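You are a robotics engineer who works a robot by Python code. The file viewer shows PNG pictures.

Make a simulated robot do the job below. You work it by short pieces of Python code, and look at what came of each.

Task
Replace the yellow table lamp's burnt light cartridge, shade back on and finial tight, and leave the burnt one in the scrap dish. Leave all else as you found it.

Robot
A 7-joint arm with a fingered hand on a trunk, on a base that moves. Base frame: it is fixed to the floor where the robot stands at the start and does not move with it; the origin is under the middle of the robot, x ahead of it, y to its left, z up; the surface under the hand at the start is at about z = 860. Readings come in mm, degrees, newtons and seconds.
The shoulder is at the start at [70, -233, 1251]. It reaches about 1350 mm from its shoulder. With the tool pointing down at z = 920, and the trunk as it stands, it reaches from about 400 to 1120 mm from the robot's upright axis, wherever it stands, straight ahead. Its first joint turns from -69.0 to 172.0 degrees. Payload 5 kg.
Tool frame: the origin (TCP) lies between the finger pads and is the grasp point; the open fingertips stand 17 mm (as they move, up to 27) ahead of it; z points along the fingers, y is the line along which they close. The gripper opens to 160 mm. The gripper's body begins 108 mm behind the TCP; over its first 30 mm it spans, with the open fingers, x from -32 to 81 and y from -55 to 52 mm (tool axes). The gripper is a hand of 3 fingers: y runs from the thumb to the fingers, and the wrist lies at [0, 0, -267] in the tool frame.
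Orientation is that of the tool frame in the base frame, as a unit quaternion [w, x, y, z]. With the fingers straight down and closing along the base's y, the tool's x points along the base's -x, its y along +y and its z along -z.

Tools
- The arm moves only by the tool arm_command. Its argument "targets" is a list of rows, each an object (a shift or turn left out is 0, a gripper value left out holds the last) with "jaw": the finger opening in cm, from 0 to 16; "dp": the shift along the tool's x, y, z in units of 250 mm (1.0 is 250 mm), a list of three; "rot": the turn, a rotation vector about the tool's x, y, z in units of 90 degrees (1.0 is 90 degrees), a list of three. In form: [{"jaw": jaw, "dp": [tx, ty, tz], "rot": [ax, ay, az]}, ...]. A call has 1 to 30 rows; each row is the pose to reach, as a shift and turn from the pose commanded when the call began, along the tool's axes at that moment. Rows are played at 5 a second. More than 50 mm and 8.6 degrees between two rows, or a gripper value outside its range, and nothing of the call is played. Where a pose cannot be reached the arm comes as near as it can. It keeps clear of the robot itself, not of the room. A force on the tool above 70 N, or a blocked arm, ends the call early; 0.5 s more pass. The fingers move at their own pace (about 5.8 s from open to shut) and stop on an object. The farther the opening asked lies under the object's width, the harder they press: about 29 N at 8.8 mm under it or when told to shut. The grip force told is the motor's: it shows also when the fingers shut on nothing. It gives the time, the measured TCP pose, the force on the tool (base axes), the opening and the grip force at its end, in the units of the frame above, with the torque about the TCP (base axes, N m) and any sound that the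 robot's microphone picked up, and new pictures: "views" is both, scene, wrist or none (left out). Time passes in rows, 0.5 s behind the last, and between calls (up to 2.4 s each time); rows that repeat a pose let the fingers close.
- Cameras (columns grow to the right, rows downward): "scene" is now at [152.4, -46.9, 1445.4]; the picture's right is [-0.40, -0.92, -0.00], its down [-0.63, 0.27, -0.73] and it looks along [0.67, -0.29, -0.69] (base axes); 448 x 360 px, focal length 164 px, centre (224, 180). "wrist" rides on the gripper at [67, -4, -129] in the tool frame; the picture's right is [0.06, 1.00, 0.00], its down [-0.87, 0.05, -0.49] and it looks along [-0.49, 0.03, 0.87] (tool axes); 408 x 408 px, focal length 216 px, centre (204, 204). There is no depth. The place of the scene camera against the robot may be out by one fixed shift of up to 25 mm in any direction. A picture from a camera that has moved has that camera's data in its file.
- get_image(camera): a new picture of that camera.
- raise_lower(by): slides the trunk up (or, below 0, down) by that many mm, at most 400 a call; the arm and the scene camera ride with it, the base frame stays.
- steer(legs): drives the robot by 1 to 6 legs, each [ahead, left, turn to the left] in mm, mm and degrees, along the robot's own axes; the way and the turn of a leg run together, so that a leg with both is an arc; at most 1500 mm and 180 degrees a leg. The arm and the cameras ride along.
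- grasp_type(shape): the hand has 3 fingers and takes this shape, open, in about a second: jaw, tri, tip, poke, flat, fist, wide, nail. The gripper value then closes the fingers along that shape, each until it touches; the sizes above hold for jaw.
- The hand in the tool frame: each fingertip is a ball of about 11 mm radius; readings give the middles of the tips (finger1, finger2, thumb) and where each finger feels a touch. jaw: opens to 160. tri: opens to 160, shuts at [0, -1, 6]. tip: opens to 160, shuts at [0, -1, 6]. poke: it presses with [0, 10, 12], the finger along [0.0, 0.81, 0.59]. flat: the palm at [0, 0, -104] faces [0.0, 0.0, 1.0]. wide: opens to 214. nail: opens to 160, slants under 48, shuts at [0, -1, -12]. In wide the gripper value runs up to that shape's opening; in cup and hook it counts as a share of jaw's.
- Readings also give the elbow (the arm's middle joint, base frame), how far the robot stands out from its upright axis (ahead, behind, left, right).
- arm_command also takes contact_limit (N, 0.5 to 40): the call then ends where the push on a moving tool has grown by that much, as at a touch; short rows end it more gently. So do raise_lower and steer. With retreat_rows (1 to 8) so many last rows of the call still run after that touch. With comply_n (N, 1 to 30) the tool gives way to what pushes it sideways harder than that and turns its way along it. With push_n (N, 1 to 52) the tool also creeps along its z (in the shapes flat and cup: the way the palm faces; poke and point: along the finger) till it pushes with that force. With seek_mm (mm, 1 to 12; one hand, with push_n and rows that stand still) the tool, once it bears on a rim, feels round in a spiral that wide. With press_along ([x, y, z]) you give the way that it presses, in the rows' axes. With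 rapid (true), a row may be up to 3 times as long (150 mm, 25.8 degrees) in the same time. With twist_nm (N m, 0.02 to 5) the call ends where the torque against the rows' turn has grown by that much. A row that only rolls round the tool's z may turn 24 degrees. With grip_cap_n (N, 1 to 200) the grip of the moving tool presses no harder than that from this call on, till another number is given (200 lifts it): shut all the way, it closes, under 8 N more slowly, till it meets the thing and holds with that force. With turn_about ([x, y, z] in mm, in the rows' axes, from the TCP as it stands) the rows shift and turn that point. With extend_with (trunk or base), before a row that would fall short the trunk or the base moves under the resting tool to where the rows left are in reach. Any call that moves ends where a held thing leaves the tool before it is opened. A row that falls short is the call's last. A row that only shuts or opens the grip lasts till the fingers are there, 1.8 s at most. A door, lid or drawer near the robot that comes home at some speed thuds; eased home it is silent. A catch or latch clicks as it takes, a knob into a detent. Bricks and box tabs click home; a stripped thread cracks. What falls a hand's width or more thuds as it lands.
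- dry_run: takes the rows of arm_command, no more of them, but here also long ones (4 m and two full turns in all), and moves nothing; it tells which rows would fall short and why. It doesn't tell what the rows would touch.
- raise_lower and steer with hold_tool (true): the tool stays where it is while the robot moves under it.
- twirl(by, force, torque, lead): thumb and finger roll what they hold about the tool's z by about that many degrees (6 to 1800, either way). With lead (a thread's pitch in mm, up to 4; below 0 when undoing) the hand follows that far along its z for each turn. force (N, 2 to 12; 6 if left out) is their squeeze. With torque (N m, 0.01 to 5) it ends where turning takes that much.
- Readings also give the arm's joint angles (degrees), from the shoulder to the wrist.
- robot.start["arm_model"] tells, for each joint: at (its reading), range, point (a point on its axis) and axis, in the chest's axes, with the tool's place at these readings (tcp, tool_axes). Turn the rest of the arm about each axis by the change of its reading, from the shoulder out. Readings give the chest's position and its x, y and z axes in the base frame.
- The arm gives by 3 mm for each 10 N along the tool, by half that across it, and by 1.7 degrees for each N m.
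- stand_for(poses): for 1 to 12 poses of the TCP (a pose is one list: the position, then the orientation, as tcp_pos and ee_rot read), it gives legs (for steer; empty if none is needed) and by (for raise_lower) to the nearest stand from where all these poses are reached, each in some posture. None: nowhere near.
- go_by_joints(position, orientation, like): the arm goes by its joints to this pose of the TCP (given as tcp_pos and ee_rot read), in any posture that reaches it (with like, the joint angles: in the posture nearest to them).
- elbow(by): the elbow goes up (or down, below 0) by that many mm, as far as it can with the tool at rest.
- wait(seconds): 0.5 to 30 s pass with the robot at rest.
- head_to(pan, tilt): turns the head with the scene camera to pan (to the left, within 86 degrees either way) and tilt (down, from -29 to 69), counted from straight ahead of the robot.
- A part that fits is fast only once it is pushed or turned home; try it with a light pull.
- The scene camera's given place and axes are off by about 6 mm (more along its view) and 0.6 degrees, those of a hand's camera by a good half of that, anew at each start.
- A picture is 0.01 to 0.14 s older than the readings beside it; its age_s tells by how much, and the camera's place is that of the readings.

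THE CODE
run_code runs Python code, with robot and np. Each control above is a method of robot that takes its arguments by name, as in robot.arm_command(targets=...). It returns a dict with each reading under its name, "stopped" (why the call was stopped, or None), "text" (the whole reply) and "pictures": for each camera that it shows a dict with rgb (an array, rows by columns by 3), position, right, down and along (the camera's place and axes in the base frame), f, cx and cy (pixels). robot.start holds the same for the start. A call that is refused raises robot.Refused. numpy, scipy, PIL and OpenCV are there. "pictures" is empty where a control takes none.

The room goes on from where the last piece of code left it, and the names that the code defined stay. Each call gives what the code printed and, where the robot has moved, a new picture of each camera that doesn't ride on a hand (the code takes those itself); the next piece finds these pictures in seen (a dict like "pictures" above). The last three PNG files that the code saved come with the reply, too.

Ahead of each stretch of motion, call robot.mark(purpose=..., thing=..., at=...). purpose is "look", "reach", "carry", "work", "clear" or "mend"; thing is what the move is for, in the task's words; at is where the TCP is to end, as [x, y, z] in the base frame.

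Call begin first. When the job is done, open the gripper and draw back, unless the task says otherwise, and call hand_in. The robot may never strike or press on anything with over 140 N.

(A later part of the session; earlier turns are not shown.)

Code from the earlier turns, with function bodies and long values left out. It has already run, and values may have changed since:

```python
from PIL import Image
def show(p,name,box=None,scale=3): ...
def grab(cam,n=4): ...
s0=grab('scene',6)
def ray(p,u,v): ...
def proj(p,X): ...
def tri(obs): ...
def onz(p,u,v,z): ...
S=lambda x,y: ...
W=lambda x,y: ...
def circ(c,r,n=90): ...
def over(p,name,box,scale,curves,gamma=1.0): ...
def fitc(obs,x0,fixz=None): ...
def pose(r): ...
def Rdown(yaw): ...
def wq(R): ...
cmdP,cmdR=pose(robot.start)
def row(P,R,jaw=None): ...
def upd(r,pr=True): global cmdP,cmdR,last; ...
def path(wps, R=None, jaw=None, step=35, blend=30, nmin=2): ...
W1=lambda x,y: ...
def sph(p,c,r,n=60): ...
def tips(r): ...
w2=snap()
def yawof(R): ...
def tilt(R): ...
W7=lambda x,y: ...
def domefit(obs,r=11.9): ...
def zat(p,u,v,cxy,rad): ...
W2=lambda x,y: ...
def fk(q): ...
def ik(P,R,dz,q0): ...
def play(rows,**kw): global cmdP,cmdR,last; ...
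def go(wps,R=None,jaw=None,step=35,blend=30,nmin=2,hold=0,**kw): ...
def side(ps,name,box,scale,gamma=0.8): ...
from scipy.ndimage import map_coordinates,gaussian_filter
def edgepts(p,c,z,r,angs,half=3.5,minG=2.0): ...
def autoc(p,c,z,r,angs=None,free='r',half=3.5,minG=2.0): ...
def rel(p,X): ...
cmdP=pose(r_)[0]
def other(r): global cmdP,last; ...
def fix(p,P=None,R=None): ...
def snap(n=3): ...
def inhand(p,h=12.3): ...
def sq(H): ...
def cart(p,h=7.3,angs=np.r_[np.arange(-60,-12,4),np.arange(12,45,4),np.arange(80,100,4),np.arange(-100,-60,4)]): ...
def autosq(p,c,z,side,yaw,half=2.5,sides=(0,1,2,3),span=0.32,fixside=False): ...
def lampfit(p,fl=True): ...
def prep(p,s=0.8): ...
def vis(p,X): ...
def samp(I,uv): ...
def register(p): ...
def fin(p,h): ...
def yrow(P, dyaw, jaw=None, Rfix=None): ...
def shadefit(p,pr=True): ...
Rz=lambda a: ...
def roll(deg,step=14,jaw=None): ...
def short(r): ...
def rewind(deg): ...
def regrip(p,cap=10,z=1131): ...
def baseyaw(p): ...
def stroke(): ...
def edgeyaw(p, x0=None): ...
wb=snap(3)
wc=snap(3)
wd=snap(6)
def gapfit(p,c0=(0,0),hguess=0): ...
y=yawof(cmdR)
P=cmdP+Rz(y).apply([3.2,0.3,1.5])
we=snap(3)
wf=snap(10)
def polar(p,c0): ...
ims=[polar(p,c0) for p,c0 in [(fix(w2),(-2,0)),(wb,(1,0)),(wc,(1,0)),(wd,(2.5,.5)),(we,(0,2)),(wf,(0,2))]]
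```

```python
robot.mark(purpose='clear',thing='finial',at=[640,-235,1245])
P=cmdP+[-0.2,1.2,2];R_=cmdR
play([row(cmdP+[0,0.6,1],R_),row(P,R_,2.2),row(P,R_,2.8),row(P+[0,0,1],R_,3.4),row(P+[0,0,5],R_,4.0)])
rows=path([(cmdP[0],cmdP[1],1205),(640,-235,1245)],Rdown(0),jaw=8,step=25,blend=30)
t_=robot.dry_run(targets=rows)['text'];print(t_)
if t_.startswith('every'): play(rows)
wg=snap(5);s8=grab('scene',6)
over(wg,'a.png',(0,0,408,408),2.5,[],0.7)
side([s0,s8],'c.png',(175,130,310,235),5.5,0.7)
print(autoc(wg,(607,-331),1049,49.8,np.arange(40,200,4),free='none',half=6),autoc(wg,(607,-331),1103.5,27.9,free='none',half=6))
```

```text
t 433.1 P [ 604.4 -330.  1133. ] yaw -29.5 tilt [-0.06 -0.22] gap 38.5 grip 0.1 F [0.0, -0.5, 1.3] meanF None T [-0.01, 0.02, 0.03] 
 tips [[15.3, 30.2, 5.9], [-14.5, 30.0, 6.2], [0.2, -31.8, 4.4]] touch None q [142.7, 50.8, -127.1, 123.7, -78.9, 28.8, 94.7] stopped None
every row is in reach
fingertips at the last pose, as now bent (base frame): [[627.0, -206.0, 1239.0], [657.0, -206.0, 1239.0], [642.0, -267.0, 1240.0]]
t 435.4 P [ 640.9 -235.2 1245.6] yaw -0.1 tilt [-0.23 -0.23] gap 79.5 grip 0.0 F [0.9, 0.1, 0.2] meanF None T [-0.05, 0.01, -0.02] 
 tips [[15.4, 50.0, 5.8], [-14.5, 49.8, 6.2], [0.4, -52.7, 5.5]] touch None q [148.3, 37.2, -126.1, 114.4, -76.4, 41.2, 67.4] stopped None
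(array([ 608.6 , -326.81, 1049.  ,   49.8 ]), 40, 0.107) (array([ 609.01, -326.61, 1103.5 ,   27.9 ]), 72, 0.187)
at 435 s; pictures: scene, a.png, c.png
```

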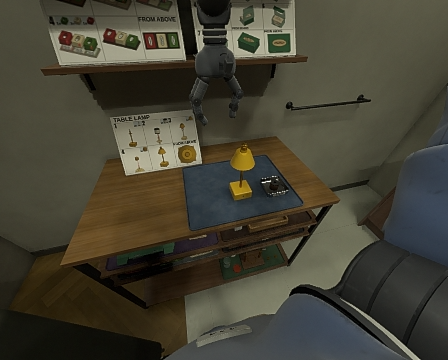

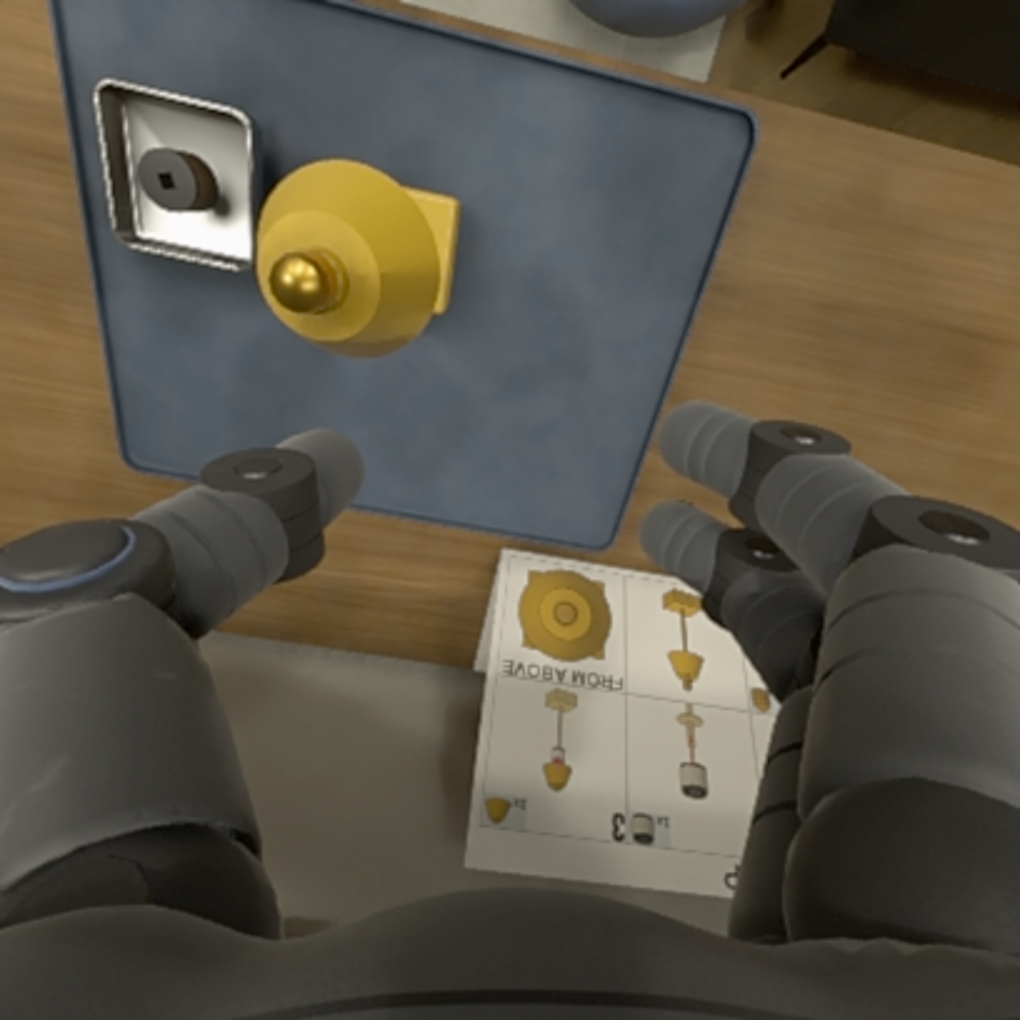

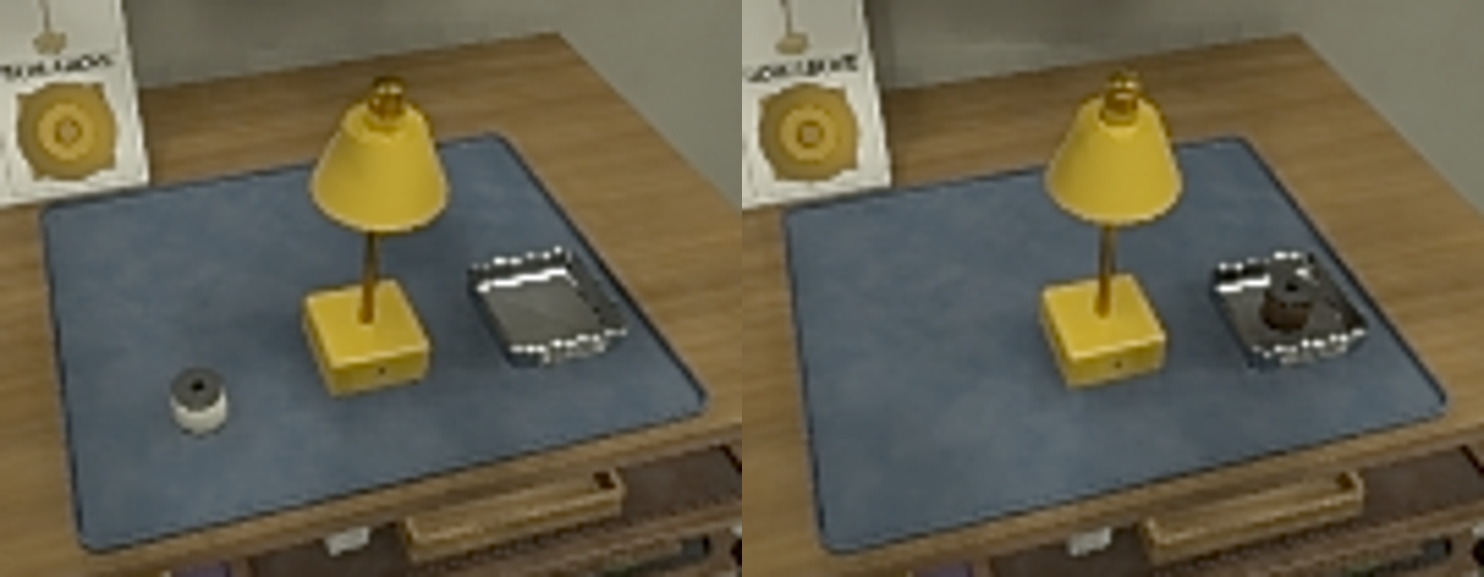

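Request:
hand_in()

```text
Handed in.
```

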